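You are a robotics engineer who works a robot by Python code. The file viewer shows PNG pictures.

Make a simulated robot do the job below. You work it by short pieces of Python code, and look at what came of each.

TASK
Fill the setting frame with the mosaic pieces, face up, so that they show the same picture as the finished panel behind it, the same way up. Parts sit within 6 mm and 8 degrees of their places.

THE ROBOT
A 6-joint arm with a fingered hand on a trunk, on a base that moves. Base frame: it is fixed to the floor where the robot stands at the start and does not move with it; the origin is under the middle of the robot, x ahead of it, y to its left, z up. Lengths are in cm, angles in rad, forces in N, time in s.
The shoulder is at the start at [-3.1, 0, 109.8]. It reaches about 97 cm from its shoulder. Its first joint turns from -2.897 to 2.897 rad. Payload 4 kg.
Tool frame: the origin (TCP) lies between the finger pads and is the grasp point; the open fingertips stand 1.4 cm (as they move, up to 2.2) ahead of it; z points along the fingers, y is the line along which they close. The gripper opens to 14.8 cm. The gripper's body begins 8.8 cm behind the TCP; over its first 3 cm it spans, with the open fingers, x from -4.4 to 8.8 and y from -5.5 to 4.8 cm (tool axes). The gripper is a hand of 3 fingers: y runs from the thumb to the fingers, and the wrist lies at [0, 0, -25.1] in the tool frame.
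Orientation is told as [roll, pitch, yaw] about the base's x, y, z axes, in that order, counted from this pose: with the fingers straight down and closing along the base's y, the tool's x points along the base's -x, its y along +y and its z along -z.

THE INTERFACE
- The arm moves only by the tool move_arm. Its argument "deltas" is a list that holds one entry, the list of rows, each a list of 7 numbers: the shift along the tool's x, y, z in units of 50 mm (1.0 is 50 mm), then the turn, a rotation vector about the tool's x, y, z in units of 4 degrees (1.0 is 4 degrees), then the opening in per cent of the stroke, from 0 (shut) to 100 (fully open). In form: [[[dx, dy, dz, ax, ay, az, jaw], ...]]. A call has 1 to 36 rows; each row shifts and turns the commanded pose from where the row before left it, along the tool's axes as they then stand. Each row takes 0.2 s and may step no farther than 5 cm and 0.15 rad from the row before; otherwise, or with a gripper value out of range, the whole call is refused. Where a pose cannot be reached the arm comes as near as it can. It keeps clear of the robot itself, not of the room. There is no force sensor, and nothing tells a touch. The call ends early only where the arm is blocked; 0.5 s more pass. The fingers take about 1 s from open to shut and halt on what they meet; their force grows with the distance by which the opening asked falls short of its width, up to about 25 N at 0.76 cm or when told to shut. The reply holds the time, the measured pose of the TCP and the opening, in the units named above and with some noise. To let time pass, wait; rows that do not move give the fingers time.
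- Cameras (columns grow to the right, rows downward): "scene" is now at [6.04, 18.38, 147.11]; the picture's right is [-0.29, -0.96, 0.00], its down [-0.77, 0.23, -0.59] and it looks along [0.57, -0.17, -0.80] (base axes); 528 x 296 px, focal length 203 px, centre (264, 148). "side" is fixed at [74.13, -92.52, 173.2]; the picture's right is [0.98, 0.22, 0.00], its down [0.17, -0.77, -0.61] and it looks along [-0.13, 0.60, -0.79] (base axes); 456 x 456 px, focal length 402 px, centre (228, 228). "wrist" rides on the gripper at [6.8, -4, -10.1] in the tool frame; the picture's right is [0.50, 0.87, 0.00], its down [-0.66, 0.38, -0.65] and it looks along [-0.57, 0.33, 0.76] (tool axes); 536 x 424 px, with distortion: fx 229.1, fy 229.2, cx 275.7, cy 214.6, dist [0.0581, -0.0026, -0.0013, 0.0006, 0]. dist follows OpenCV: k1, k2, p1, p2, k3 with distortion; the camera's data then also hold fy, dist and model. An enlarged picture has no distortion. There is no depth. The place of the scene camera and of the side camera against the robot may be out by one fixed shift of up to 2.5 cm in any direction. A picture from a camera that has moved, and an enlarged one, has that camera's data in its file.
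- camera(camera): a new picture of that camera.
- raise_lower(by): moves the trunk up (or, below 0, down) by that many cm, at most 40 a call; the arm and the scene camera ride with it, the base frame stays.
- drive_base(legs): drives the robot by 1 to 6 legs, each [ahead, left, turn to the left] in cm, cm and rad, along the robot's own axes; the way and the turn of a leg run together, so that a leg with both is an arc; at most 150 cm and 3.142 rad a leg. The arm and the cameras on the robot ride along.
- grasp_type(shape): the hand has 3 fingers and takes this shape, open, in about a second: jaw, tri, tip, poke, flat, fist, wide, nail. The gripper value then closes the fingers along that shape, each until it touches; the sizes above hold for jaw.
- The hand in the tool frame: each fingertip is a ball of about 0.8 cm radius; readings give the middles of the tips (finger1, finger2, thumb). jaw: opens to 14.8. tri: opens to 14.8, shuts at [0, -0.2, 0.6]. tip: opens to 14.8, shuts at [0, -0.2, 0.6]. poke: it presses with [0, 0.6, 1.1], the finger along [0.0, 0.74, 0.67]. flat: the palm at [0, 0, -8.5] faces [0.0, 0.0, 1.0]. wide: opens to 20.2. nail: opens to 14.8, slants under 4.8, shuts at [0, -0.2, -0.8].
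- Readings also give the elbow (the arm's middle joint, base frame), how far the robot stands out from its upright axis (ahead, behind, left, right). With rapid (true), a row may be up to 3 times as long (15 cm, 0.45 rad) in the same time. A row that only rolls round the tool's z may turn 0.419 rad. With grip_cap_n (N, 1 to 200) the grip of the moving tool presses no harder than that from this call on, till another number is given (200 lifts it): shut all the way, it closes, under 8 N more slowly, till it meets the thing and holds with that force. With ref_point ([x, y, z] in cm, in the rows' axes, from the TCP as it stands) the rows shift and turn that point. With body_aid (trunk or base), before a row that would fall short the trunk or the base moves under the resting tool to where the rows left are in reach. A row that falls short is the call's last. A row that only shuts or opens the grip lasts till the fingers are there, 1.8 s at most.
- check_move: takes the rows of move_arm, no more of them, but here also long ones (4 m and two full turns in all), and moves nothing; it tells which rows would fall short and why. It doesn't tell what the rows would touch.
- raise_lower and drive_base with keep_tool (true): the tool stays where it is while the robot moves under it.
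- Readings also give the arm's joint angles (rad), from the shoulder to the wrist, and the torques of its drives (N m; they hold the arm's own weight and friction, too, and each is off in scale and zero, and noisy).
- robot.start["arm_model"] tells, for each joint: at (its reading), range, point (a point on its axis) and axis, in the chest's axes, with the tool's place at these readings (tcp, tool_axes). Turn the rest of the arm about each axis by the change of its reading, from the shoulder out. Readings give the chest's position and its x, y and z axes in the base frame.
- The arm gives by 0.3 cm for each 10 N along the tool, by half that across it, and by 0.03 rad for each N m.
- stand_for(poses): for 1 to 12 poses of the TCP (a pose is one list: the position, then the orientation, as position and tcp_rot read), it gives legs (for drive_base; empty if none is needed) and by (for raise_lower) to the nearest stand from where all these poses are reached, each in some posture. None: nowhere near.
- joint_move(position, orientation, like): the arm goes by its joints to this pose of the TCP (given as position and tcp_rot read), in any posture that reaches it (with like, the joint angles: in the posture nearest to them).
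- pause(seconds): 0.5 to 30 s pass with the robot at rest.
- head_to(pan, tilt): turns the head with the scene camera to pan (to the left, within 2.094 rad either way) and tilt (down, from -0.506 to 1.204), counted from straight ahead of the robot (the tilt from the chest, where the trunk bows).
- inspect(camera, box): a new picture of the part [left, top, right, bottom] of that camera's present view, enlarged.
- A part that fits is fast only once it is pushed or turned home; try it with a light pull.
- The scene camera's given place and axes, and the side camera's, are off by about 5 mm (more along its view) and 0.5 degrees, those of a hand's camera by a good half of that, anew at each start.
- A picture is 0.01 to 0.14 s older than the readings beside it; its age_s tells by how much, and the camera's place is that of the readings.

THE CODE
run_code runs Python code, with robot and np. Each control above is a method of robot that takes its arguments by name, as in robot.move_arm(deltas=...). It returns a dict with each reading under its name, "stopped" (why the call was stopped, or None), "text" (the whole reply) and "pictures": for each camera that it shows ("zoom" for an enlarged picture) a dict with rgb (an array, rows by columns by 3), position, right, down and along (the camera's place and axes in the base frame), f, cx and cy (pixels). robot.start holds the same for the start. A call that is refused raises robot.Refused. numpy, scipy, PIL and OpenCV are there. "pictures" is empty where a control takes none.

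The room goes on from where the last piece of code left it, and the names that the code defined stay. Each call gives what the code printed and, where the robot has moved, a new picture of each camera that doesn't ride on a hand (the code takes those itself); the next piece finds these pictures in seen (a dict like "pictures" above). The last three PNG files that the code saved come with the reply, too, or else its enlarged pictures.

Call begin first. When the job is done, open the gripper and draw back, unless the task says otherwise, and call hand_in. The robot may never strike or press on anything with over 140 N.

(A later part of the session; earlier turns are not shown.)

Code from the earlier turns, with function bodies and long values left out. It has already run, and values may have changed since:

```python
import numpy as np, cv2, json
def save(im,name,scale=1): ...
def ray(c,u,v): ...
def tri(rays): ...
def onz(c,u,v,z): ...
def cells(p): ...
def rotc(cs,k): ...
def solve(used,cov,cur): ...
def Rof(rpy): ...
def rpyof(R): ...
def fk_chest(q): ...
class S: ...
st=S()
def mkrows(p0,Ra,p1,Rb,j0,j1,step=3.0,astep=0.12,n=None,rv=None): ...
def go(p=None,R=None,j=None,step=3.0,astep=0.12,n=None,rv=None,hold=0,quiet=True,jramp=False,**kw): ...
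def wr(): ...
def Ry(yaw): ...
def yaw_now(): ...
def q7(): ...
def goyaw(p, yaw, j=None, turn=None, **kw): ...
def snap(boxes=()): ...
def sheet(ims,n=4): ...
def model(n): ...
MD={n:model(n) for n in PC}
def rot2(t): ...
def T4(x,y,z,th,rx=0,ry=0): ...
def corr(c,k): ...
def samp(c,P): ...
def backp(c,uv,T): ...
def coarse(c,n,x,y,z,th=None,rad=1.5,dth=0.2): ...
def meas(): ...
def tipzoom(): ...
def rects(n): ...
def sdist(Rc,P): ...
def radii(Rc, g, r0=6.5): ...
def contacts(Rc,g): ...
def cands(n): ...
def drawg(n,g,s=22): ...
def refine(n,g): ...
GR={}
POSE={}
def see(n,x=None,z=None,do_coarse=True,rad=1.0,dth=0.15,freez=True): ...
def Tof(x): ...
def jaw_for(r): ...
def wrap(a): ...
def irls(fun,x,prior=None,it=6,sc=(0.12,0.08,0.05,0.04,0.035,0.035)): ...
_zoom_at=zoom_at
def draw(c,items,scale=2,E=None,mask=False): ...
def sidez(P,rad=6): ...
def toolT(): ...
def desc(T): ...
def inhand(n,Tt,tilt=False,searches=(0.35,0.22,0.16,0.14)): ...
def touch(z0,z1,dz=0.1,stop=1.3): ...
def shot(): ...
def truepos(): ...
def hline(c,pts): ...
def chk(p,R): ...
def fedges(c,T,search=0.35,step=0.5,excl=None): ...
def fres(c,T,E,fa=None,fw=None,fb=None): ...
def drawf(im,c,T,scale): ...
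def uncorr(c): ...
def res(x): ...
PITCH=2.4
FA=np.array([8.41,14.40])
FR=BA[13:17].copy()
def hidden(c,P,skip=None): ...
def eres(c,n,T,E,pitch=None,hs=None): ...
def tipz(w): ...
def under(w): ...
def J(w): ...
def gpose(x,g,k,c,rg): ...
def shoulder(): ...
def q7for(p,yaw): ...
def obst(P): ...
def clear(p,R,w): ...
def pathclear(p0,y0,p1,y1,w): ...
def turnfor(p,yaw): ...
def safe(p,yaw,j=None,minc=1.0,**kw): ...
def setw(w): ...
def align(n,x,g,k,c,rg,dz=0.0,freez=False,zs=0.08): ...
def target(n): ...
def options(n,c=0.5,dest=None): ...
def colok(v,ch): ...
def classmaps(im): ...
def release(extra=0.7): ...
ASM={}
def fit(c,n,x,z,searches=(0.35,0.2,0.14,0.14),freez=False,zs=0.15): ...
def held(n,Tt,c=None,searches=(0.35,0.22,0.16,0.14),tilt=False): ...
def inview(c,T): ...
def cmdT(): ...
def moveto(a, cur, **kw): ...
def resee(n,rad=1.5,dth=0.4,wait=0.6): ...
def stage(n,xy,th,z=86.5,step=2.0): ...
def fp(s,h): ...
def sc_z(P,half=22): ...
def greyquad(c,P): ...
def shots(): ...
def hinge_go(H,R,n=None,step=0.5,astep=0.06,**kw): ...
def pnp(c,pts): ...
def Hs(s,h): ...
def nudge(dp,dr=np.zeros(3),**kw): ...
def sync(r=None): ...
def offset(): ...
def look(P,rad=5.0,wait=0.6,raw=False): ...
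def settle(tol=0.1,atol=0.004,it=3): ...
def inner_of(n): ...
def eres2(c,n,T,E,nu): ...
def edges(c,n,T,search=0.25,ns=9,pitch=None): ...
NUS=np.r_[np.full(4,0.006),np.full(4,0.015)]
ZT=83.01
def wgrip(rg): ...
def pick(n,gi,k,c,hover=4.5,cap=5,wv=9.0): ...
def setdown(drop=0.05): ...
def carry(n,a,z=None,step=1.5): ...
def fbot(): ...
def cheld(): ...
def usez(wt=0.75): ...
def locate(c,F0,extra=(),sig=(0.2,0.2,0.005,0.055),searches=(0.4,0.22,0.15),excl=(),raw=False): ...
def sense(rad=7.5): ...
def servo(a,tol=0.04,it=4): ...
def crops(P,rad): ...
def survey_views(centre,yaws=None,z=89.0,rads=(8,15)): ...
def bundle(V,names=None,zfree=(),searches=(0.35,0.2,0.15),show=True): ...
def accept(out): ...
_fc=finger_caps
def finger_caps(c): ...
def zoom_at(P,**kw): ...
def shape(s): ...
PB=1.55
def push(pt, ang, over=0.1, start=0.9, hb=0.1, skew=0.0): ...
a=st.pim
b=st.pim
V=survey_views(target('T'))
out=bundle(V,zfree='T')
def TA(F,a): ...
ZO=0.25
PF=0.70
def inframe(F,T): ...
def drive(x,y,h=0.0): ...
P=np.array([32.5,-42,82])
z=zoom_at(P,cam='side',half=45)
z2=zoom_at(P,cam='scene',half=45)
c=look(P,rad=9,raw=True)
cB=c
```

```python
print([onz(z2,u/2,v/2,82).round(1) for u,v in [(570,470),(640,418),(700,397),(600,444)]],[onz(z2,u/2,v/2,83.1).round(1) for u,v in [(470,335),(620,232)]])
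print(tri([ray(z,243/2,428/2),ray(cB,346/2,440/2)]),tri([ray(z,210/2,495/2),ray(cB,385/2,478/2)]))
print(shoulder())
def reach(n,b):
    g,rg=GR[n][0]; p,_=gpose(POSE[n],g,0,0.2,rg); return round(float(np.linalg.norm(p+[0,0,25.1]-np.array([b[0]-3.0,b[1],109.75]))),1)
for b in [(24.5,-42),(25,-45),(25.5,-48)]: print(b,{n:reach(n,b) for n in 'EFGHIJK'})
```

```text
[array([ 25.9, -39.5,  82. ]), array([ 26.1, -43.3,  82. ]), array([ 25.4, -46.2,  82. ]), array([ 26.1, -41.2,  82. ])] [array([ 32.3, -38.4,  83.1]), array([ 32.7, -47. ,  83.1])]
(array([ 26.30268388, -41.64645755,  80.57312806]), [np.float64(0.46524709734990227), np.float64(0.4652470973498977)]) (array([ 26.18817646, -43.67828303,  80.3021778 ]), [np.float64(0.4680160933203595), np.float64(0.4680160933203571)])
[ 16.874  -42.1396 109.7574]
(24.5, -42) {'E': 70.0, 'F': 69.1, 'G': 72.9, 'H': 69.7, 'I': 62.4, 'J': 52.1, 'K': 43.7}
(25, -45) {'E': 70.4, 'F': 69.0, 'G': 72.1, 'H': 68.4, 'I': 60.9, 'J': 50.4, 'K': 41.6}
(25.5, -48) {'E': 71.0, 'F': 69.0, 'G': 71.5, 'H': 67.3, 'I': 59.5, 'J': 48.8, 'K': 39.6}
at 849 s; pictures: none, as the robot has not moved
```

```python
safe([45,-32,97],-2.0,J(6))
drive(24.8,-45.3)
print(shoulder())
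for n in 'JFEIGH': options(n,0.3)
```

```text
base [24.68, -45.15, -0.001] None [49.83, -34.99, 97.26] [19.02, -44.96, 110.3]
[ 21.9837 -44.975  109.8353]
J 0 0 pick q7 -0.1 clr 3.7/3.7 reach 50.4 cam 102 | place q7 2.0 clr 5.2 looks -147
J 0 1 pick q7 -2.2 clr 4.1/3.7 reach 50.4 cam -137 | place q7 -0.1 clr 5.2 looks -27
J 0 2 pick q7 2.0 clr 4.1/3.7 reach 50.4 cam -17 | place q7 -2.2 clr 5.2 looks 92
J 1 0 pick q7 -1.7 clr 4.4/5.2 reach 50.0 cam -167 | place q7 0.4 clr 6.8 looks -57
J 1 1 pick q7 2.5 clr 4.4/5.2 reach 50.0 cam -47 | place q7 -1.7 clr 6.8 looks 62
J 1 2 pick q7 0.4 clr 0.1/2.4 reach 50.0 cam 72 | place q7 2.5 clr 5.2 looks -177
F 0 0 pick q7 1.0 clr 2.9/2.5 reach 69.0 cam 70 | place q7 2.4 clr 12.4 looks -162
F 0 1 pick q7 -1.1 clr -2.6/-2.6 reach 69.0 cam -169 | place q7 0.3 clr 14.2 looks -42
F 0 2 pick q7 3.1 clr 2.3/2.3 reach 69.0 cam -49 | place q7 -1.8 clr 14.2 looks 77
E 0 0 pick q7 2.7 clr 0.4/0.4 reach 70.4 cam -16 | place q7 -2.7 clr 9.4 looks 122
E 0 1 pick q7 0.6 clr 1.7/1.5 reach 70.4 cam 103 | place q7 1.5 clr 9.4 looks -117
E 0 2 pick q7 -1.5 clr -1.5/-1.5 reach 70.4 cam -136 | place q7 -0.6 clr 9.4 looks 2
E 1 0 pick q7 1.1 clr 2.6/2.9 reach 71.0 cam 73 | place q7 2.0 clr 9.8 looks -147
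E 1 1 pick q7 -1.0 clr -2.9/-2.9 reach 71.0 cam -166 | place q7 -0.1 clr 9.8 looks -27
E 1 2 pick q7 -3.1 clr 2.3/2.3 reach 71.0 cam -46 | place q7 -2.2 clr 9.8 looks 92
E 2 0 pick q7 -0.4 clr 1.0/1.0 reach 71.2 cam 163 | place q7 0.4 clr 11.5 looks -57
E 2 1 pick q7 -2.5 clr 2.5/2.1 reach 71.2 cam -76 | place q7 -1.7 clr 11.5 looks 62
E 2 2 pick q7 1.7 clr 1.4/1.4 reach 71.2 cam 43 | place q7 2.5 clr 9.3 looks -177
E 3 0 pick q7 -2.0 clr 0.5/-0.0 reach 70.6 cam -106 | place q7 -1.1 clr 9.8 looks 32
E 3 1 pick q7 2.2 clr 0.1/-0.0 reach 70.6 cam 13 | place q7 3.1 clr 9.8 looks 152
E 3 2 pick q7 0.1 clr 0.5/-0.0 reach 70.6 cam 133 | place q7 1.0 clr 9.8 looks -87
I 0 0 pick q7 -2.2 clr 4.3/4.0 reach 60.9 cam -135 | place q7 -3.1 clr 4.4 looks 137
I 0 1 pick q7 2.0 clr 4.3/4.0 reach 60.9 cam -15 | place q7 1.1 clr 4.4 looks -102
I 0 2 pick q7 -0.1 clr -1.3/-1.3 reach 60.9 cam 104 | place q7 -1.0 clr 4.4 looks 17
G 0 0 pick q7 2.8 clr -1.3/-1.3 reach 72.2 cam -44 | place q7 1.6 clr 13.3 looks -124
G 0 1 pick q7 0.7 clr 0.3/-0.4 reach 72.2 cam 75 | place q7 -0.5 clr 13.3 looks -4
G 0 2 pick q7 -1.4 clr 0.3/-0.4 reach 72.2 cam -164 | place q7 -2.6 clr 13.3 looks 115
G 1 0 pick q7 -2.5 clr 2.1/1.4 reach 69.7 cam -104 | place q7 2.6 clr 12.1 looks 175
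G 1 1 pick q7 1.7 clr -1.3/-1.3 reach 69.7 cam 15 | place q7 0.5 clr 14.6 looks -64
G 1 2 pick q7 -0.4 clr 0.5/0.5 reach 69.7 cam 135 | place q7 -1.6 clr 14.6 looks 55
H 0 0 pick q7 1.2 clr 2.9/2.9 reach 68.4 cam 39 | place q7 2.1 clr 10.4 looks -162
H 0 1 pick q7 -0.9 clr 0.7/0.7 reach 68.4 cam 159 | place q7 -0.0 clr 11.8 looks -42
H 0 2 pick q7 -3.0 clr 2.9/2.9 reach 68.4 cam -80 | place q7 -2.1 clr 11.8 looks 77
at 852 s; pictures: scene, side
```

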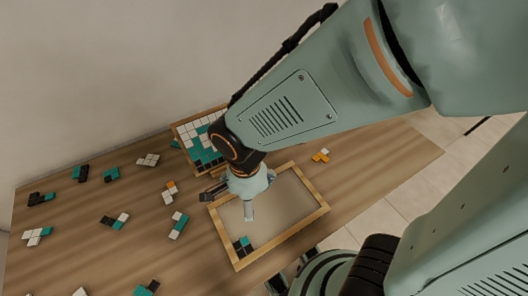

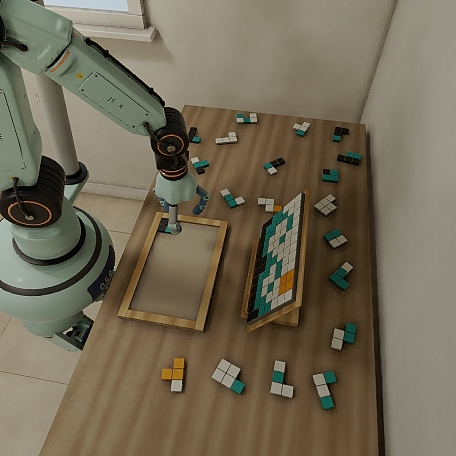

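```python
def locate(c,F0,extra=(),sig=(0.2,0.2,0.005,0.055),searches=(0.4,0.22,0.15),excl=(),raw=False):
    y=np.r_[F0,np.zeros(8)]; y0=np.r_[FR,np.zeros(8)]; sg=np.r_[sig,NUS]
    if not raw: o=0.5*(c['oavg']+c['o']); y0[:2]-=o[:2]; y0[3]-=o[2]
    for s in searches:
        c['occ']=list(extra)+[(n,TA(y[:4],a)) for n,a in ASM.items() if n not in excl]
        EF=fedges(c,Tof(y),s,step=0.3); Es={}
        for n,a in ASM.items():
            if n in excl or not inview(c,TA(y[:4],a)): continue
            c['skip']=n; E=edges(c,n,TA(y[:4],a),s,ns=6); c['skip']=None
            if len(E): Es[n]=E
        def fun(y):
            TF=Tof(y); return np.concatenate([fres(c,TF,EF)*np.where(EF[:,4]>0.05,0.4,0.8)]+[eres2(c,n,TF@T4(ASM[n][0],ASM[n][1],ZO,ASM[n][2]),E,y[4:]) for n,E in Es.items()])
        y,e,f=irls(fun,y,lambda y:(y-y0)/sg,it=4,sc=(0.12,0.07,0.04,0.03))
    c['EA']=np.vstack([EF[:,:2]]+[E[:,:2] for E in Es.values()]); sd=np.sqrt(np.diag(np.linalg.inv(f.jac.T@f.jac)))[:4]
    st.linfo=(len(EF),len(e)-len(EF),round(float(np.median(np.abs(e))),3) if len(e) else 9,'dz %.2f sd %.2f'%(y[3]-y0[3],sd[3]))
    return y[:4]
def bundle(V,names=None,zfree=(),searches=(0.35,0.2,0.15),show=True):
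    names=list(ASM) if names is None else names; G=max(c['grp'] for c in V)+1
    F=np.tile(FR,(G,1)); A=np.array([np.r_[ASM[n],0,0,0] for n in names]); A0=A.copy()
    sgA=np.array([[0.15,0.15,0.04]+([0.4,0.15,0.15] if n in zfree else [1e-3,2e-4,2e-4]) for n in names])
    TP=lambda F,a:Tof(F)@T4(a[0],a[1],ZO+a[3],a[2],a[4],a[5])
    for s in searches:
        D=[]
        for c in V:
            Fg=F[c['grp']]; c['occ']=[(n,TP(Fg,a)) for n,a in zip(names,A)]; c['skip']=None
            EF=fedges(c,Tof(Fg),s,step=0.4); Es={}
            for i,n in enumerate(names):
                if not inview(c,TP(Fg,A[i])): continue
                c['skip']=n; E=edges(c,n,TP(Fg,A[i]),s,ns=6); c['skip']=None
                if len(E): Es[i]=E
            D.append((EF,Es))
        nu=np.zeros(8)
        for sc in (0.1,0.05,0.035):
            rowsJ=[];rs=[]; NP=4*G+6*len(names)
            for c,(EF,Es) in zip(V,D):
                g=c['grp']; items=[(None,lambda Fg,a:fres(c,Tof(Fg),EF)*np.where(EF[:,4]>0.05,0.4,0.8))]+[(i,(lambda i,E:lambda Fg,a:eres2(c,names[i],TP(Fg,a),E,nu))(i,E)) for i,E in Es.items()]
                for i,fn in items:
                    a=A[i] if i is not None else None; e=fn(F[g],a)
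                    if not len(e): continue
                    Jm=np.zeros((len(e),NP))
                    for k in range(4): Jm[:,4*g+k]=(fn(F[g]+np.eye(4)[k]*1e-4,a)-e)/1e-4
                    if i is not None:
                        for k in range(6): Jm[:,4*G+6*i+k]=(fn(F[g],a+np.eye(6)[k]*1e-4)-e)/1e-4
                    w=1/(1+(e/sc)**2)/0.05; rowsJ.append(Jm*w[:,None]); rs.append(e*w)
            sg=np.r_[np.tile([0.2,0.2,0.005,0.06],G),sgA.ravel()]; dv=np.r_[(F-FR).ravel(),(A-A0).ravel()]
            Jm=np.vstack(rowsJ+[np.diag(1/sg)]); r=np.concatenate(rs+[dv/sg]); H=Jm.T@Jm; d=-np.linalg.solve(H,Jm.T@r)
            F=F+d[:4*G].reshape(G,4); A=A+d[4*G:].reshape(-1,6)
    sd=np.sqrt(np.diag(np.linalg.inv(H)))[4*G:].reshape(-1,6); out={}
    for i,n in enumerate(names):
        ne=sum(len(Es.get(i,[])) for _,Es in D); out[n]=(A[i],sd[i],ne)
        if show and (n in zfree or (ne>60 and np.abs(A[i,:3]-A0[i,:3]).max()>0.05)):
            zc=[(TP(np.zeros(4),A[i])@np.r_[xy*PITCH,0,1])[2]-ZO for xy in MD[n]['xy']]
            print('  ',n,'dev',(A[i,:2]-target(n)).round(2),A[i,2].round(3),'moved',(A[i,:2]-A0[i,:2]).round(2),'cell heights',np.round(zc,2),'sd',sd[i,[0,1,3]].round(2),ne)
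    st.BF=F; st.bims=[drawf(draw(c,[(n,TP(F[c['grp']],a)) for n,a in zip(names,A) if inview(c,TP(F[c['grp']],a))],1.7),c,Tof(F[c['grp']]),1.7) for c in V]
    return out
def accept(out):
    for n,(a,sd,ne) in out.items():
        if ne>60 and sd[:2].max()<0.03: ASM[n]=a[:3].copy()
def via(pts,yaw,**kw):
    # straight legs through pts, spreading the turn to yaw over them
    pts=[np.array(p,float) for p in pts]; d=turnfor(pts[-1],yaw); y0=yaw_now(); L=np.cumsum([np.linalg.norm(b-a) for a,b in zip([st.p]+pts[:-1],pts)]); w=max(st.j*0.148,3)
    ys=[y0]+[y0-d*l/L[-1] for l in L]
    cl=min(pathclear(a,ya,b,yb,w) for a,b,ya,yb in zip([st.p]+pts[:-1],pts,ys[:-1],ys[1:]))
    if cl<1.0: raise RuntimeError('via too tight %.1f'%cl)
    for p,ya,yb in zip(pts,ys[:-1],ys[1:]): goyaw(p,yb,turn=ya-yb,**kw)
def carry(n,a,z=None,step=1.5,way=()):
    dest=TA(FR,a); dest[2,3]+=a[3]; Tw=dest@np.linalg.inv(st.Tt); yaw=rpyof(Tw[:3,:3])[2]
    if z is None: z=FR[3]+ZO+1.0+0.9+st.Tt[2,3]
    if st.p[2]<z: go([st.p[0],st.p[1],z],step=0.6)
    via([list(w)+[z]*(3-len(w)) for w in way]+[[Tw[0,3],Tw[1,3],z]],yaw,step=step,astep=0.1); settle(0.12,0.004)
    T0=st.Tt.copy(); st.Tt,_=held(n,st.Tt); print('  carried',(st.Tt[:3,3]-T0[:3,3]).round(2),st.info,st.r['width'])
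    if st.info[0]<35: raise RuntimeError('piece not seen in hand')
    go(Tw[:3,3],step=0.5); st.F=FR.copy(); st.F[:2]-=offset()[:2]; st.F[3]-=offset()[2]
def gyaw(n,gi,k): return gpose(POSE[n],GR[n][gi][0],k,0,GR[n][gi][1])[1]
go(j=J(9)); via([(52,-66,92)],gyaw('J',0,0))
try: pick('J',0,0,0.05); usez(); print(cheld())
finally: save(sheet(st.ims,3),'a.png',1.15)
```

```text
J hover [ 68.08 -65.25   1.27  83.03] 0.94 180 0.006
  z 82.93 open [-0.24  0.16 -0.31] shut [-0.41  0.28] 5.66 lifted [-0.39  0.27] 5.66 (173, 0.01) free fit z -0.4 tilt [0.014 0.008] c 0.18 [3.51 3.46 3.53]
0.11383419673025741
at 872 s; pictures: scene, side, a.png
```

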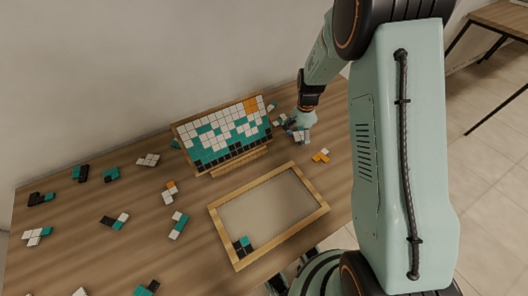

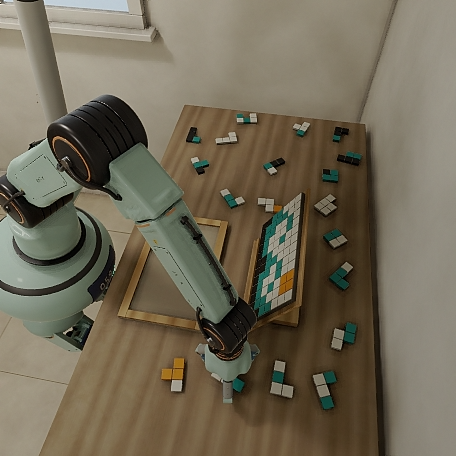

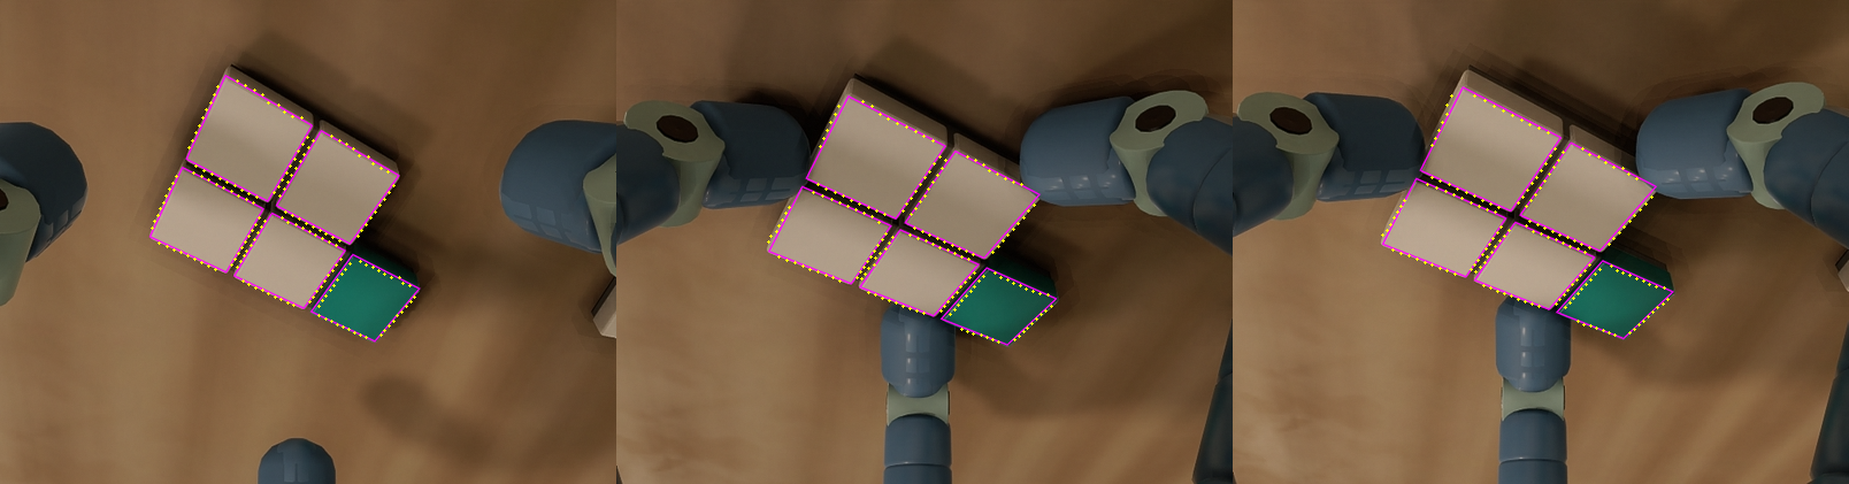

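```python
def refind(c,extra=()):
    global FR
    F=locate(c,FR.copy(),extra,sig=(0.6,0.6,0.02,0.08),searches=(0.9,0.5,0.25,0.15)); o=0.5*(c['oavg']+c['o'])
    print('frame',(F+np.r_[o[:2],0,o[2]]-FR).round(3),st.linfo); st.F=F; return F+np.r_[o[:2],0,o[2]]
def obst_h():
    Fi=np.linalg.inv(Tof(st.F)); Tw=cmdT(); h=0.0; ft=np.array(st.r['fingertips'])
    for f in ft:
        u=f[:2]/np.linalg.norm(f[:2])
        for d,up in ((0.0,0),(0.6,0),(1.2,0.15),(1.9,0.4)):
            q=(Fi@Tw@np.r_[f[:2]+u*d,0,1])[:2]
            if (np.abs(q)>FA-0.75).any(): h=max(h,0.75-up)
            for m,a in ASM.items():
                if sdist(rects(m),rot2(-a[2])@(q-a[:2])).min()<0.75: h=max(h,1.0-up)
    return h
def insert(a,margin=0.07):
    a=np.array(a,float); cur=servo(a,it=4); a2=a.copy(); a2[3]=max(0.04,obst_h()-cheld()+margin); print('  down to',round(a2[3],2),'c',round(cheld(),2))
    moveto(a2,cur,step=0.15); cur=sense(); print('  in',(cur-a2).round(3),'hand',st.dT.round(2),st.info,st.linfo); st.cur=cur; st.a2=a2
    return cur
def letgo(yaws=None):
    n=st.n; ASM[n]=st.cur[:3].copy(); release(); st.n=None; go(st.p+[0,0,2.5],step=0.6)
    V=survey_views(target(n),yaws); st.V=V; out=bundle(V,zfree=n); st.out=out
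    zc=np.array([(T4(0,0,out[n][0][3],out[n][0][2],*out[n][0][4:6])@np.r_[xy*PITCH,0,1])[2] for xy in MD[n]['xy']])
    if np.abs(zc).max()<0.2: accept(out)
    else: print('NOT FLAT?')
    return out
a=np.r_[target('J')+[-0.06,-0.06],0,1.3]
carry('J',a,way=[(54,-63)]); c=look((cmdT()@st.Tt)[:3,3],rad=10); Fn=refind(c,[('J',c['Tw']@st.Tt)])
save(drawf(draw(c,[],2,c['EA']),c,Tof(st.F),2),'a.png')
```

```text
carried [ 0.01  0.07 -0.  ] (172, 0.009) 5.62
frame [ 0.025  0.13   0.004 -0.064] (208, 90, 0.012, 'dz -0.06 sd 0.01')
at 886 s; pictures: scene, side, a.png
```

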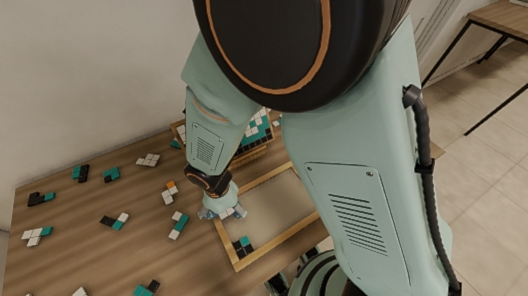

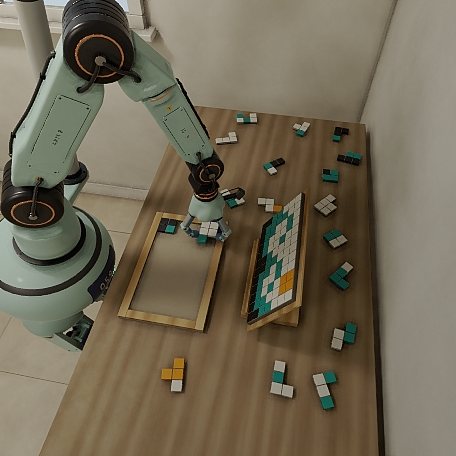

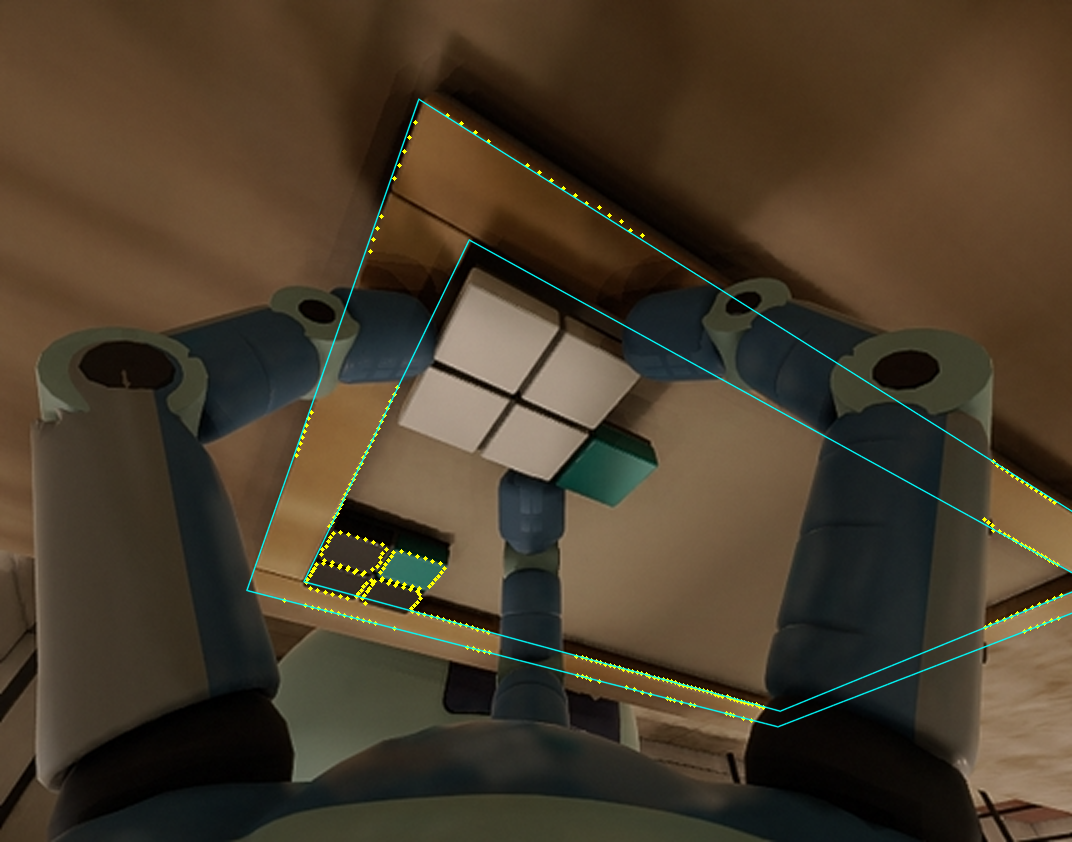

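```python
import inspect as _i
cur=insert(a); save(st.im,'a.png',1)
```

```text
off [-0.038 -0.134  0.003 -0.048] hand [-0.01  0.    0.01] (172, 0.008, 'fz -0.02', array([0.008, 0.015])) (186, 96, 0.01, 'dz -0.04 sd 0.02')
  off [ 0.025 -0.031  0.005  0.12 ] hand [-0.01  0.    0.01] (172, 0.007, 'fz -0.03', array([0.021, 0.01 ])) (192, 96, 0.009, 'dz -0.05 sd 0.02')
  off [ 0.024 -0.067  0.008 -0.03 ] hand [-0.01  0.02 -0.  ] (172, 0.01, 'fz -0.05', array([0.004, 0.011])) (185, 96, 0.01, 'dz -0.02 sd 0.02')
  off [-0.071  0.029 -0.004  0.032] hand [-0.01  0.02  0.  ] (172, 0.008, 'fz -0.03', array([0.002, 0.017])) (193, 96, 0.01, 'dz -0.03 sd 0.02')
  down to 0.72 c 0.1
  in [-0.105 -0.08  -0.003  0.034] hand [-0.03  0.01  0.01] (172, 0.008, 'fz -0.04', array([0.012, 0.015])) (171, 96, 0.009, 'dz -0.07 sd 0.02')
at 892 s; pictures: scene, side, a.png
```

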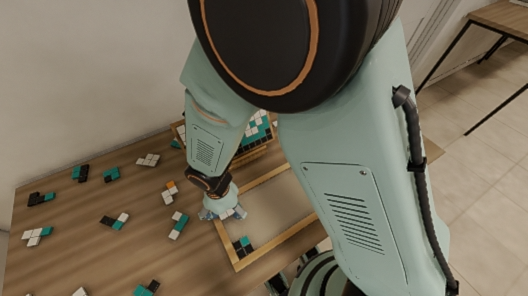

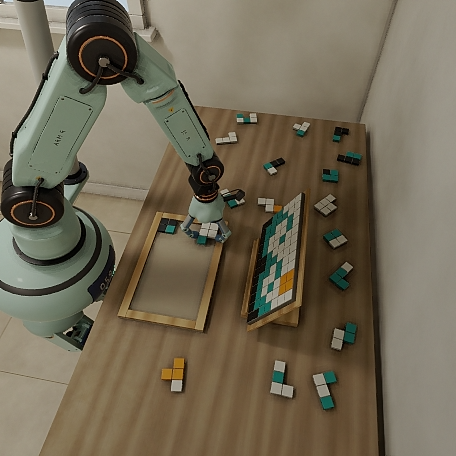

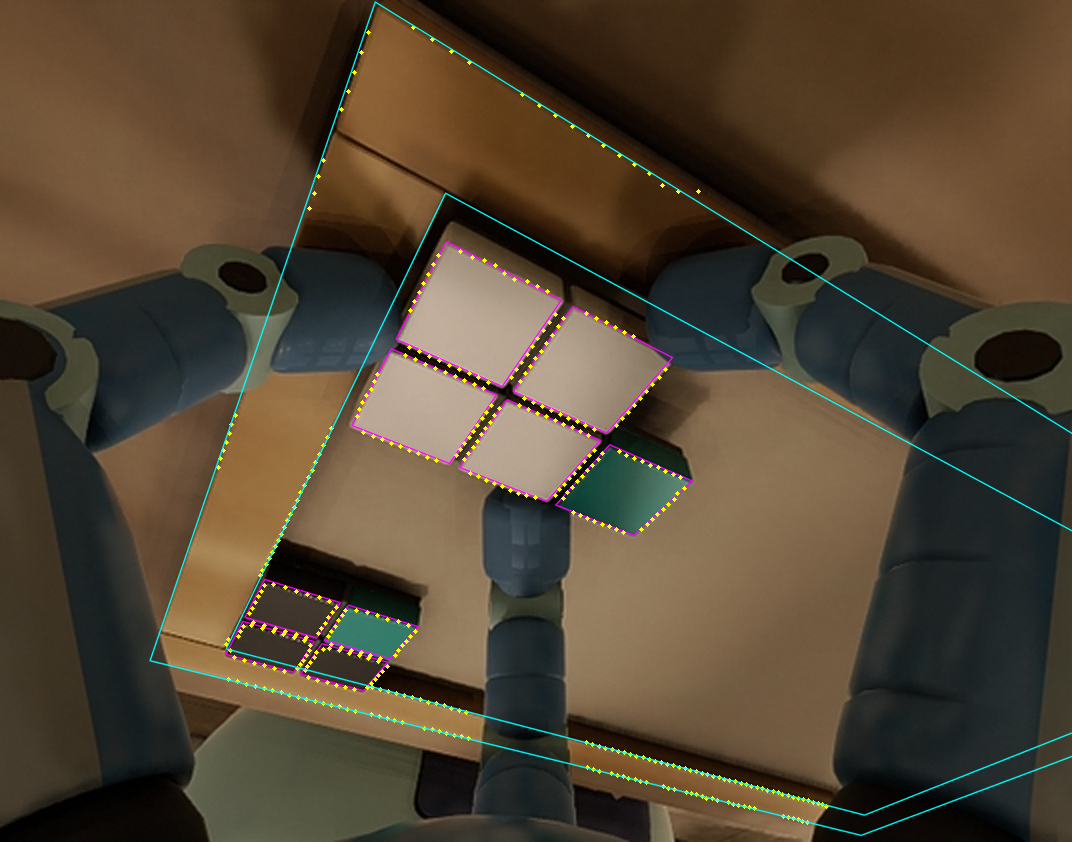

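```python
a2=st.a2.copy(); moveto(a2,cur,step=0.15); cur=sense(); print((cur-a2).round(3)); st.cur=cur
out=letgo(); sheet(st.bims,2)
```

```text
[-0.009  0.101 -0.004 -0.022]
   T dev [-0.06  0.07] -0.011 moved [-0.05  0.03] cell heights [0. 0. 0. 0.] sd [0.01 0.01 0.  ] 216
   J dev [-0.05 -0.23] -0.008 moved [ 0.02 -0.27] cell heights [-0.01  0.01  0.    0.03  0.02] sd [0.01 0.01 0.01] 474
at 904 s; pictures: scene, side, 1288_zoom.png, 1292_zoom.png, 1293_zoom.png
```

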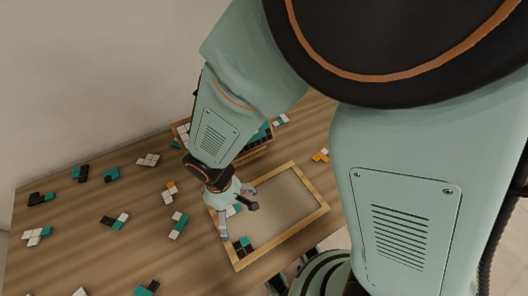

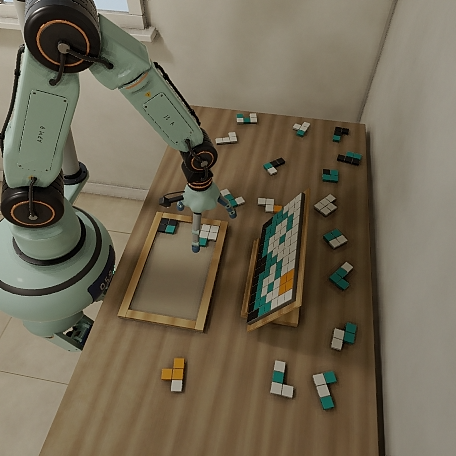

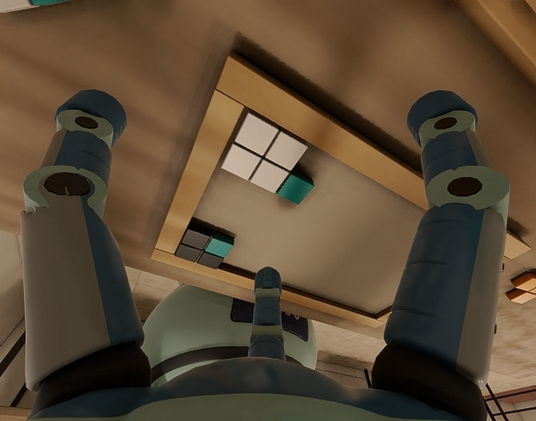

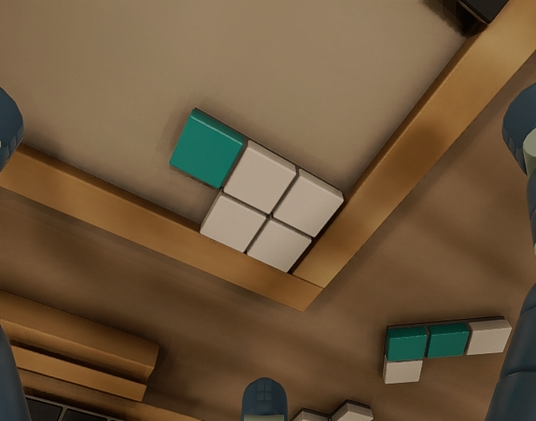

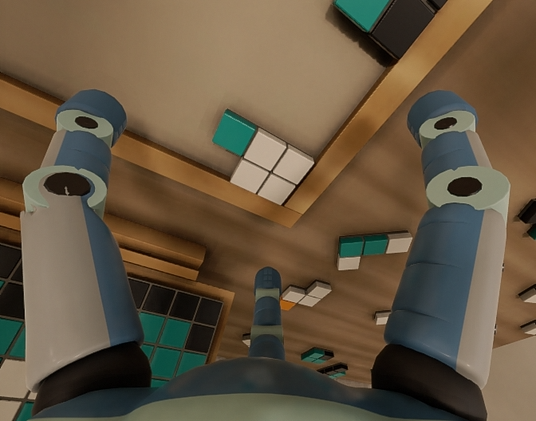

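```python
push([5.4,8.4-1.11+0.04],np.pi/2); save(st.pim,'a.png',1)
shape('nail')
V=survey_views(target('J')); out=bundle(V,zfree='J'); accept(out); sheet(st.bims,2)
```

```text
push: thumb 0.0 -> [-0.01, 0.0, 0.57] dq [-0.1  0.1 -0.1] (79, 37, 0.009, 'dz -0.04 sd 0.04')
   J dev [-0.03  0.04] -0.014 moved [0.01 0.27] cell heights [-0.02  0.01 -0.    0.02  0.01] sd [0.01 0.01 0.01] 474
at 928 s; pictures: scene, side, a.png
```

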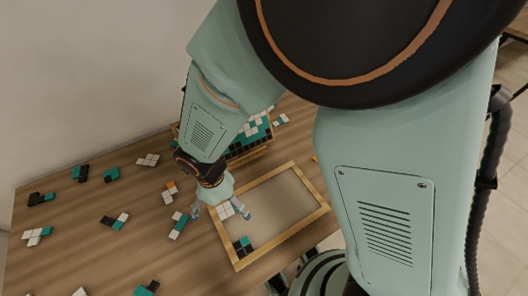

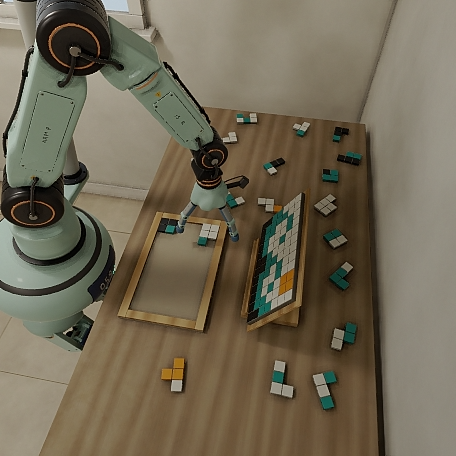

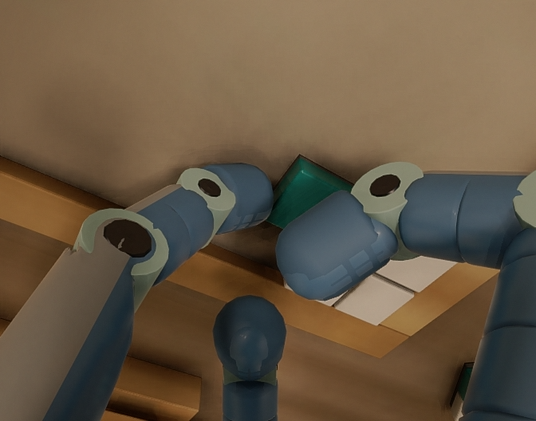

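```python
for n in 'FEI':
    print(n,[(np.round(g,2),round(r,2)) for g,r in GR[n]]); options(n,0.25)
```

```text
F [(array([-1.51,  0.31,  1.31]), np.float64(2.28))]
F 0 0 pick q7 1.0 clr 2.8/2.5 reach 69.2 cam 70 | place q7 2.4 clr 12.4 looks -162
F 0 1 pick q7 -1.1 clr -2.6/-2.6 reach 69.2 cam -169 | place q7 0.3 clr 14.2 looks -42
F 0 2 pick q7 3.1 clr 2.3/2.3 reach 69.2 cam -49 | place q7 -1.8 clr 14.2 looks 77
E [(array([-0.42,  0.  ,  0.  ]), np.float64(3.58)), (array([-0.  , -0.42,  1.57]), np.float64(3.58)), (array([ 0.42, -0.  ,  3.14]), np.float64(3.58)), (array([0.  , 0.42, 4.71]), np.float64(3.58))]
E 0 0 pick q7 2.7 clr 0.4/0.4 reach 70.6 cam -16 | place q7 -2.7 clr 9.4 looks 122
E 0 1 pick q7 0.6 clr 1.7/1.5 reach 70.6 cam 103 | place q7 1.5 clr 9.4 looks -117
E 0 2 pick q7 -1.5 clr -1.5/-1.5 reach 70.6 cam -136 | place q7 -0.6 clr 9.4 looks 2
E 1 0 pick q7 1.1 clr 2.5/2.9 reach 71.1 cam 73 | place q7 2.0 clr 9.8 looks -147
E 1 1 pick q7 -1.0 clr -2.9/-2.9 reach 71.1 cam -166 | place q7 -0.1 clr 9.8 looks -27
E 1 2 pick q7 -3.1 clr 2.3/2.3 reach 71.1 cam -46 | place q7 -2.2 clr 9.8 looks 92
E 2 0 pick q7 -0.4 clr 1.0/1.0 reach 71.4 cam 163 | place q7 0.4 clr 11.5 looks -57
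E 2 1 pick q7 -2.5 clr 2.4/2.1 reach 71.4 cam -76 | place q7 -1.7 clr 11.5 looks 62
E 2 2 pick q7 1.7 clr 1.4/1.4 reach 71.4 cam 43 | place q7 2.5 clr 9.3 looks -177
E 3 0 pick q7 -2.0 clr 0.5/-0.0 reach 70.8 cam -106 | place q7 -1.1 clr 9.8 looks 32
E 3 1 pick q7 2.2 clr 0.1/-0.0 reach 70.8 cam 13 | place q7 3.1 clr 9.8 looks 152
E 3 2 pick q7 0.1 clr 0.5/-0.0 reach 70.8 cam 133 | place q7 1.0 clr 9.8 looks -87
I [(array([ 1.51, -0.31,  0.26]), np.float64(2.28))]
I 0 0 pick q7 -2.2 clr 4.3/4.0 reach 61.0 cam -135 | place q7 -3.1 clr 4.4 looks 137
I 0 1 pick q7 2.0 clr 4.3/4.0 reach 61.0 cam -15 | place q7 1.1 clr 4.4 looks -102
I 0 2 pick q7 -0.1 clr -1.3/-1.3 reach 61.0 cam 104 | place q7 -1.0 clr 4.4 looks 17
at 928 s; pictures: none, as the robot has not moved
```

```python
print(st.p,yaw_now(),st.r['joint angles'] if 'joint angles' in st.r else st.r.keys())
```

```text
[ 55.28083245 -28.34445509  89.        ] -3.1030230704566875 [-0.475, 0.26, 0.0, 2.258, -0.14, 0.494, 2.124]
at 928 s; pictures: none, as the robot has not moved
```

```python
def viaclear(p0,y0,pts,d,w):
    pts=[np.array(p,float) for p in pts]; L=np.cumsum([np.linalg.norm(b-a) for a,b in zip([p0]+pts[:-1],pts)]); ys=[y0]+[y0-d*l/L[-1] for l in L]
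    return min(pathclear(a,ya,b,yb,w) for a,b,ya,yb in zip([p0]+pts[:-1],pts,ys[:-1],ys[1:]))
def behind(n,gi,k,c):
    g,rg=GR[n][gi]; x=POSE[n].copy(); x[3]=ZT; p,yaw=gpose(x,g,k,c,rg); ph=p+[0,0,4.5]
    # best point above the piece, clear of panel, wall and reach limit
    best=max(((pathclear(ph,yaw,q,yaw,9),tuple(q)) for dx in np.arange(-5,1.1,0.5) for dy in (-2,0,2) for q in [np.r_[ph[0]+dx,ph[1]+dy,107]] if np.linalg.norm(q+[0,0,25.1]-shoulder())<71.3),key=lambda t:round(t[0],1)-0.001*abs(t[1][1]-ph[1]))
    return ph,yaw,np.array(best[1]),best[0]
ph,yaw,q,cl=behind('F',0,0,0.25); print(ph,yaw,q,cl)
print(pathclear(np.r_[60,q[1],107],yaw,q,yaw,9), pathclear(st.p,yaw_now(),np.r_[57,q[1],107],yaw_now()-turnfor([57,q[1],107],yaw),14.8), turnfor([57,q[1],107],yaw))
```

```text
[ 90.24021852 -35.07192112  86.71      ] -2.4350136602749064 [ 88.74021852 -35.07192112 107.        ] 2.195968654666471
3.200000000000003 3.8182761706255635 -0.6680094101817811
at 928 s; pictures: none, as the robot has not moved
```

```python
def goover(n,gi,k,c):
    ph,yaw,q,cl=behind(n,gi,k,c); print('q',q.round(1),round(cl,1))
    if st.p[0]<70:
        q0=np.r_[58,np.clip(q[1],-52,-26),107]
        safe(q0,yaw,J(9),step=4)
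    elif st.p[2]<106: raise RuntimeError('low')
    safe(q,yaw,J(9),step=4); safe(ph+[0,0,0],yaw,J(9),step=2.5); return q
st.q=goover('F',0,0,0.3)
ims=pick('F',0,0,0.3); usez(); print(cheld()); sheet(ims,2)
```

```text
q [ 88.7 -35.1 107. ] 2.2
F hover [ 91.17 -34.08   0.96  82.89] 0.73 144 0.011
  z 82.88 open [ 1.52 -0.04 -0.78] shut [ 1.49 -0.12] 2.71 lifted [ 1.52 -0.15] 2.72 (126, 0.009) free fit z -0.81 tilt [-0.023  0.01 ] c 0.26 [2.14 2.13 2.22]
0.23420126466685565
at 949 s; pictures: scene, side, 1348_zoom.png, 1351_zoom.png, 1354_zoom.png
```

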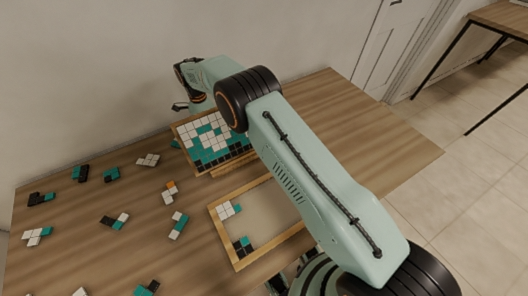

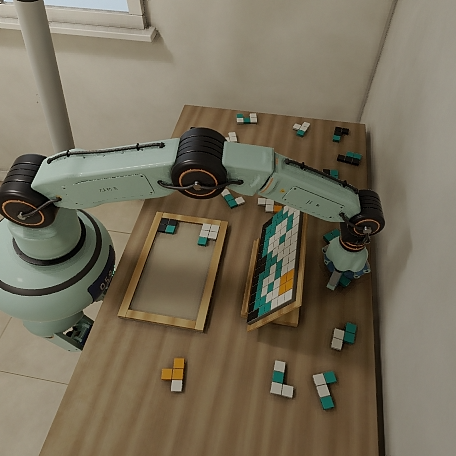

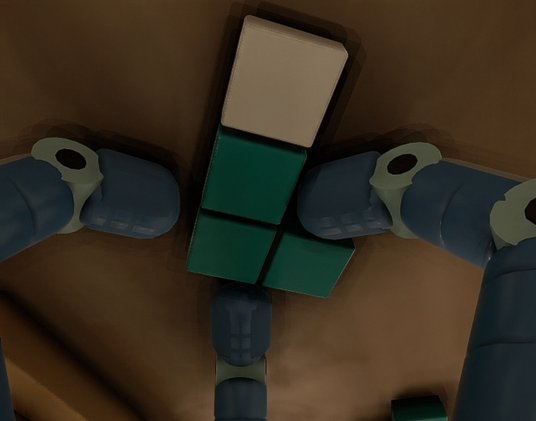

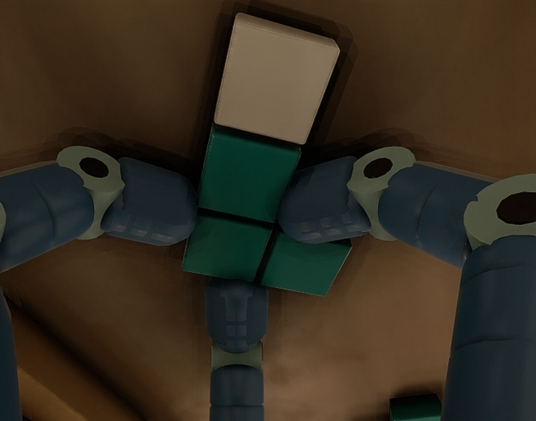

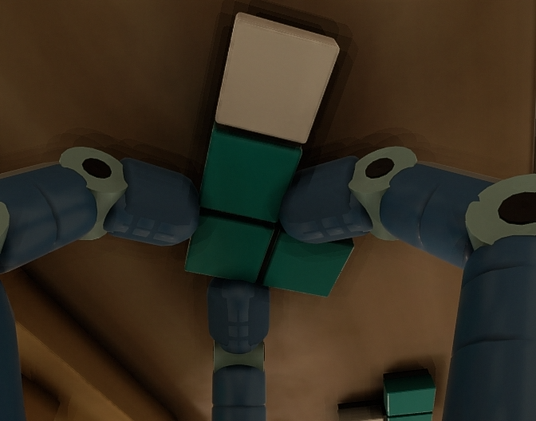

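```python
def comeover(q,step=1.5):
    y=yaw_now(); safe(st.p+[0,0,2.5],y,step=0.8,minc=0.8); safe(q,y,step=step); 
    T0=st.Tt.copy(); st.Tt,_=held(st.n,st.Tt); print('  up',(st.Tt[:3,3]-T0[:3,3]).round(2),st.info,st.r['width'])
    if st.info[0]<35 or np.linalg.norm(st.Tt[:3,3]-T0[:3,3])>0.25: raise RuntimeError('hold changed')
    safe([60,np.clip(q[1],-52,-26),107],y,step=2)
comeover(st.q)
a=np.r_[target('F')+[-0.04,-0.03],0,1.3]
carry('F',a); save(st.c['rgb'],'a.png',1)
```

```text
up [-0.04 -0.    0.  ] (125, 0.015) 2.7
  carried [0.03 0.01 0.  ] (111, 0.018) 2.77
at 966 s; pictures: scene, side, a.png
```

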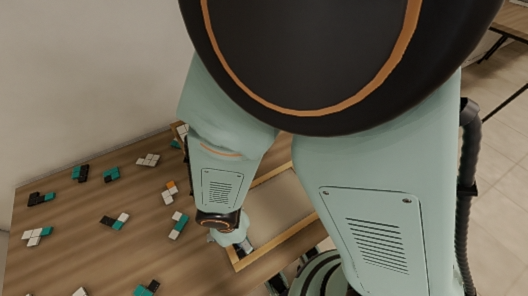

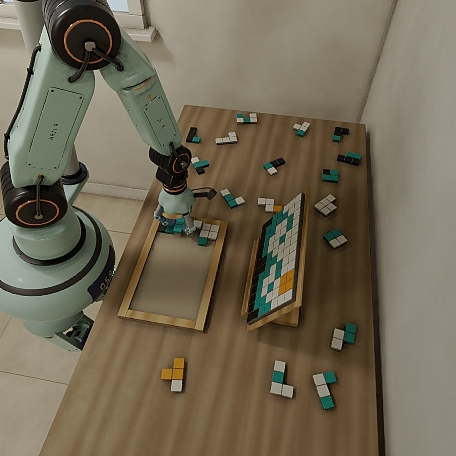

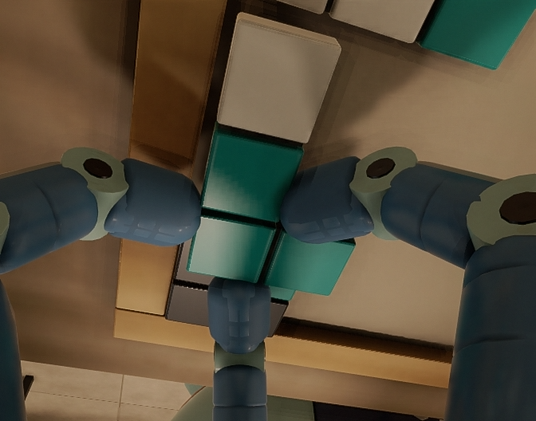

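```python
cur=insert(a); save(st.im,'a.png',1)
```

```text
off [ 0.02  -0.212  0.014 -0.042] hand [ 0.   -0.01  0.  ] (110, 0.012, 'fz -0.01', array([-0.012,  0.004])) (106, 95, 0.006, 'dz -0.02 sd 0.01')
  off [-0.051  0.035 -0.003  0.046] hand [ 0.01 -0.01  0.  ] (113, 0.011, 'fz -0.02', array([-0.009,  0.006])) (106, 93, 0.007, 'dz -0.04 sd 0.01')
  off [-0.047  0.031 -0.003 -0.085] hand [ 0.01 -0.01  0.  ] (114, 0.012, 'fz -0.02', array([-0.011,  0.009])) (105, 94, 0.007, 'dz -0.01 sd 0.01')
  off [-0.003  0.04   0.006  0.046] hand [ 0.01 -0.01  0.  ] (111, 0.012, 'fz -0.01', array([-0.012,  0.003])) (105, 95, 0.007, 'dz -0.03 sd 0.01')
  down to 0.82 c 0.25
  in [ 0.125  0.035 -0.004  0.013] hand [ 0.01 -0.01  0.  ] (111, 0.01, 'fz -0.01', array([-0.011,  0.008])) (108, 96, 0.008, 'dz -0.06 sd 0.01')
at 972 s; pictures: scene, side, a.png
```

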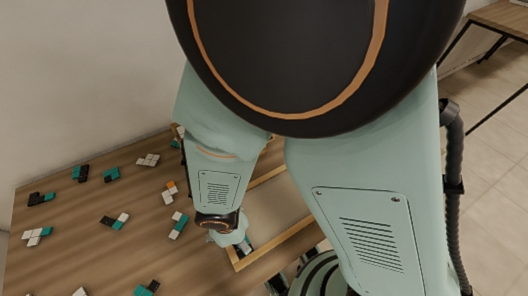

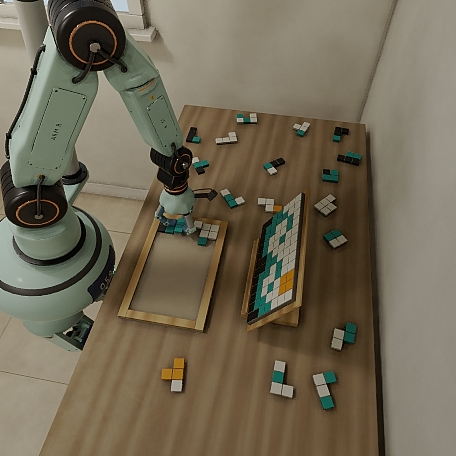

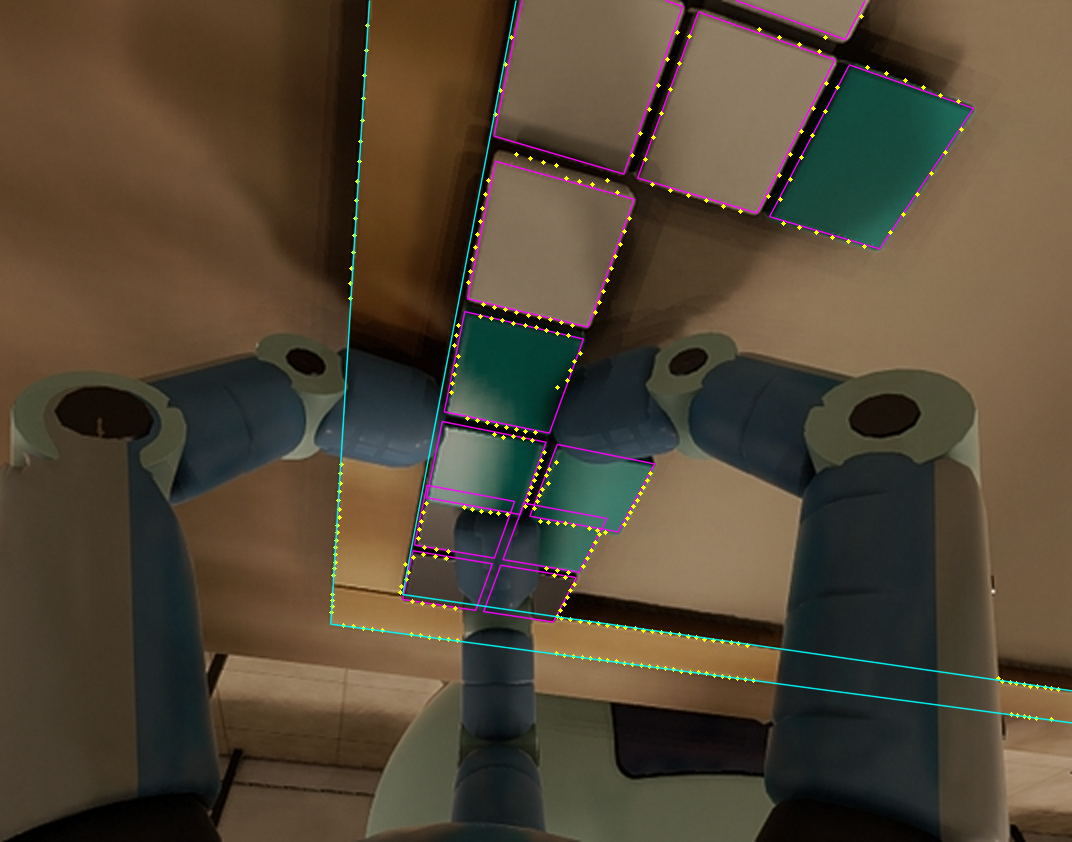

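```python
def trim(tol=0.06,it=3):
    cur=st.cur; a2=st.a2
    for i in range(it):
        d=cur-a2
        if np.abs(d[:2]).max()<tol and abs(d[2])<0.012 and d[3]<0.1: break
        moveto(a2,cur,step=0.15); cur=sense(); print('  trim',(cur-a2).round(3),'hand',st.dT.round(2),st.info)
    st.cur=cur
trim(); out=letgo(); sheet(st.bims,2)
```

```text
trim [ 0.005 -0.025 -0.002 -0.035] hand [ 0.01 -0.01  0.  ] (111, 0.011, 'fz -0.01', array([-0.016,  0.005]))
   F dev [-0.1  -0.23] -0.018 moved [-0.06 -0.17] cell heights [-0.03 -0.01  0.    0.01] sd [0.01 0.01 0.01] 329
at 985 s; pictures: scene, side, 1396_zoom.png, 1400_zoom.png, 1401_zoom.png
```

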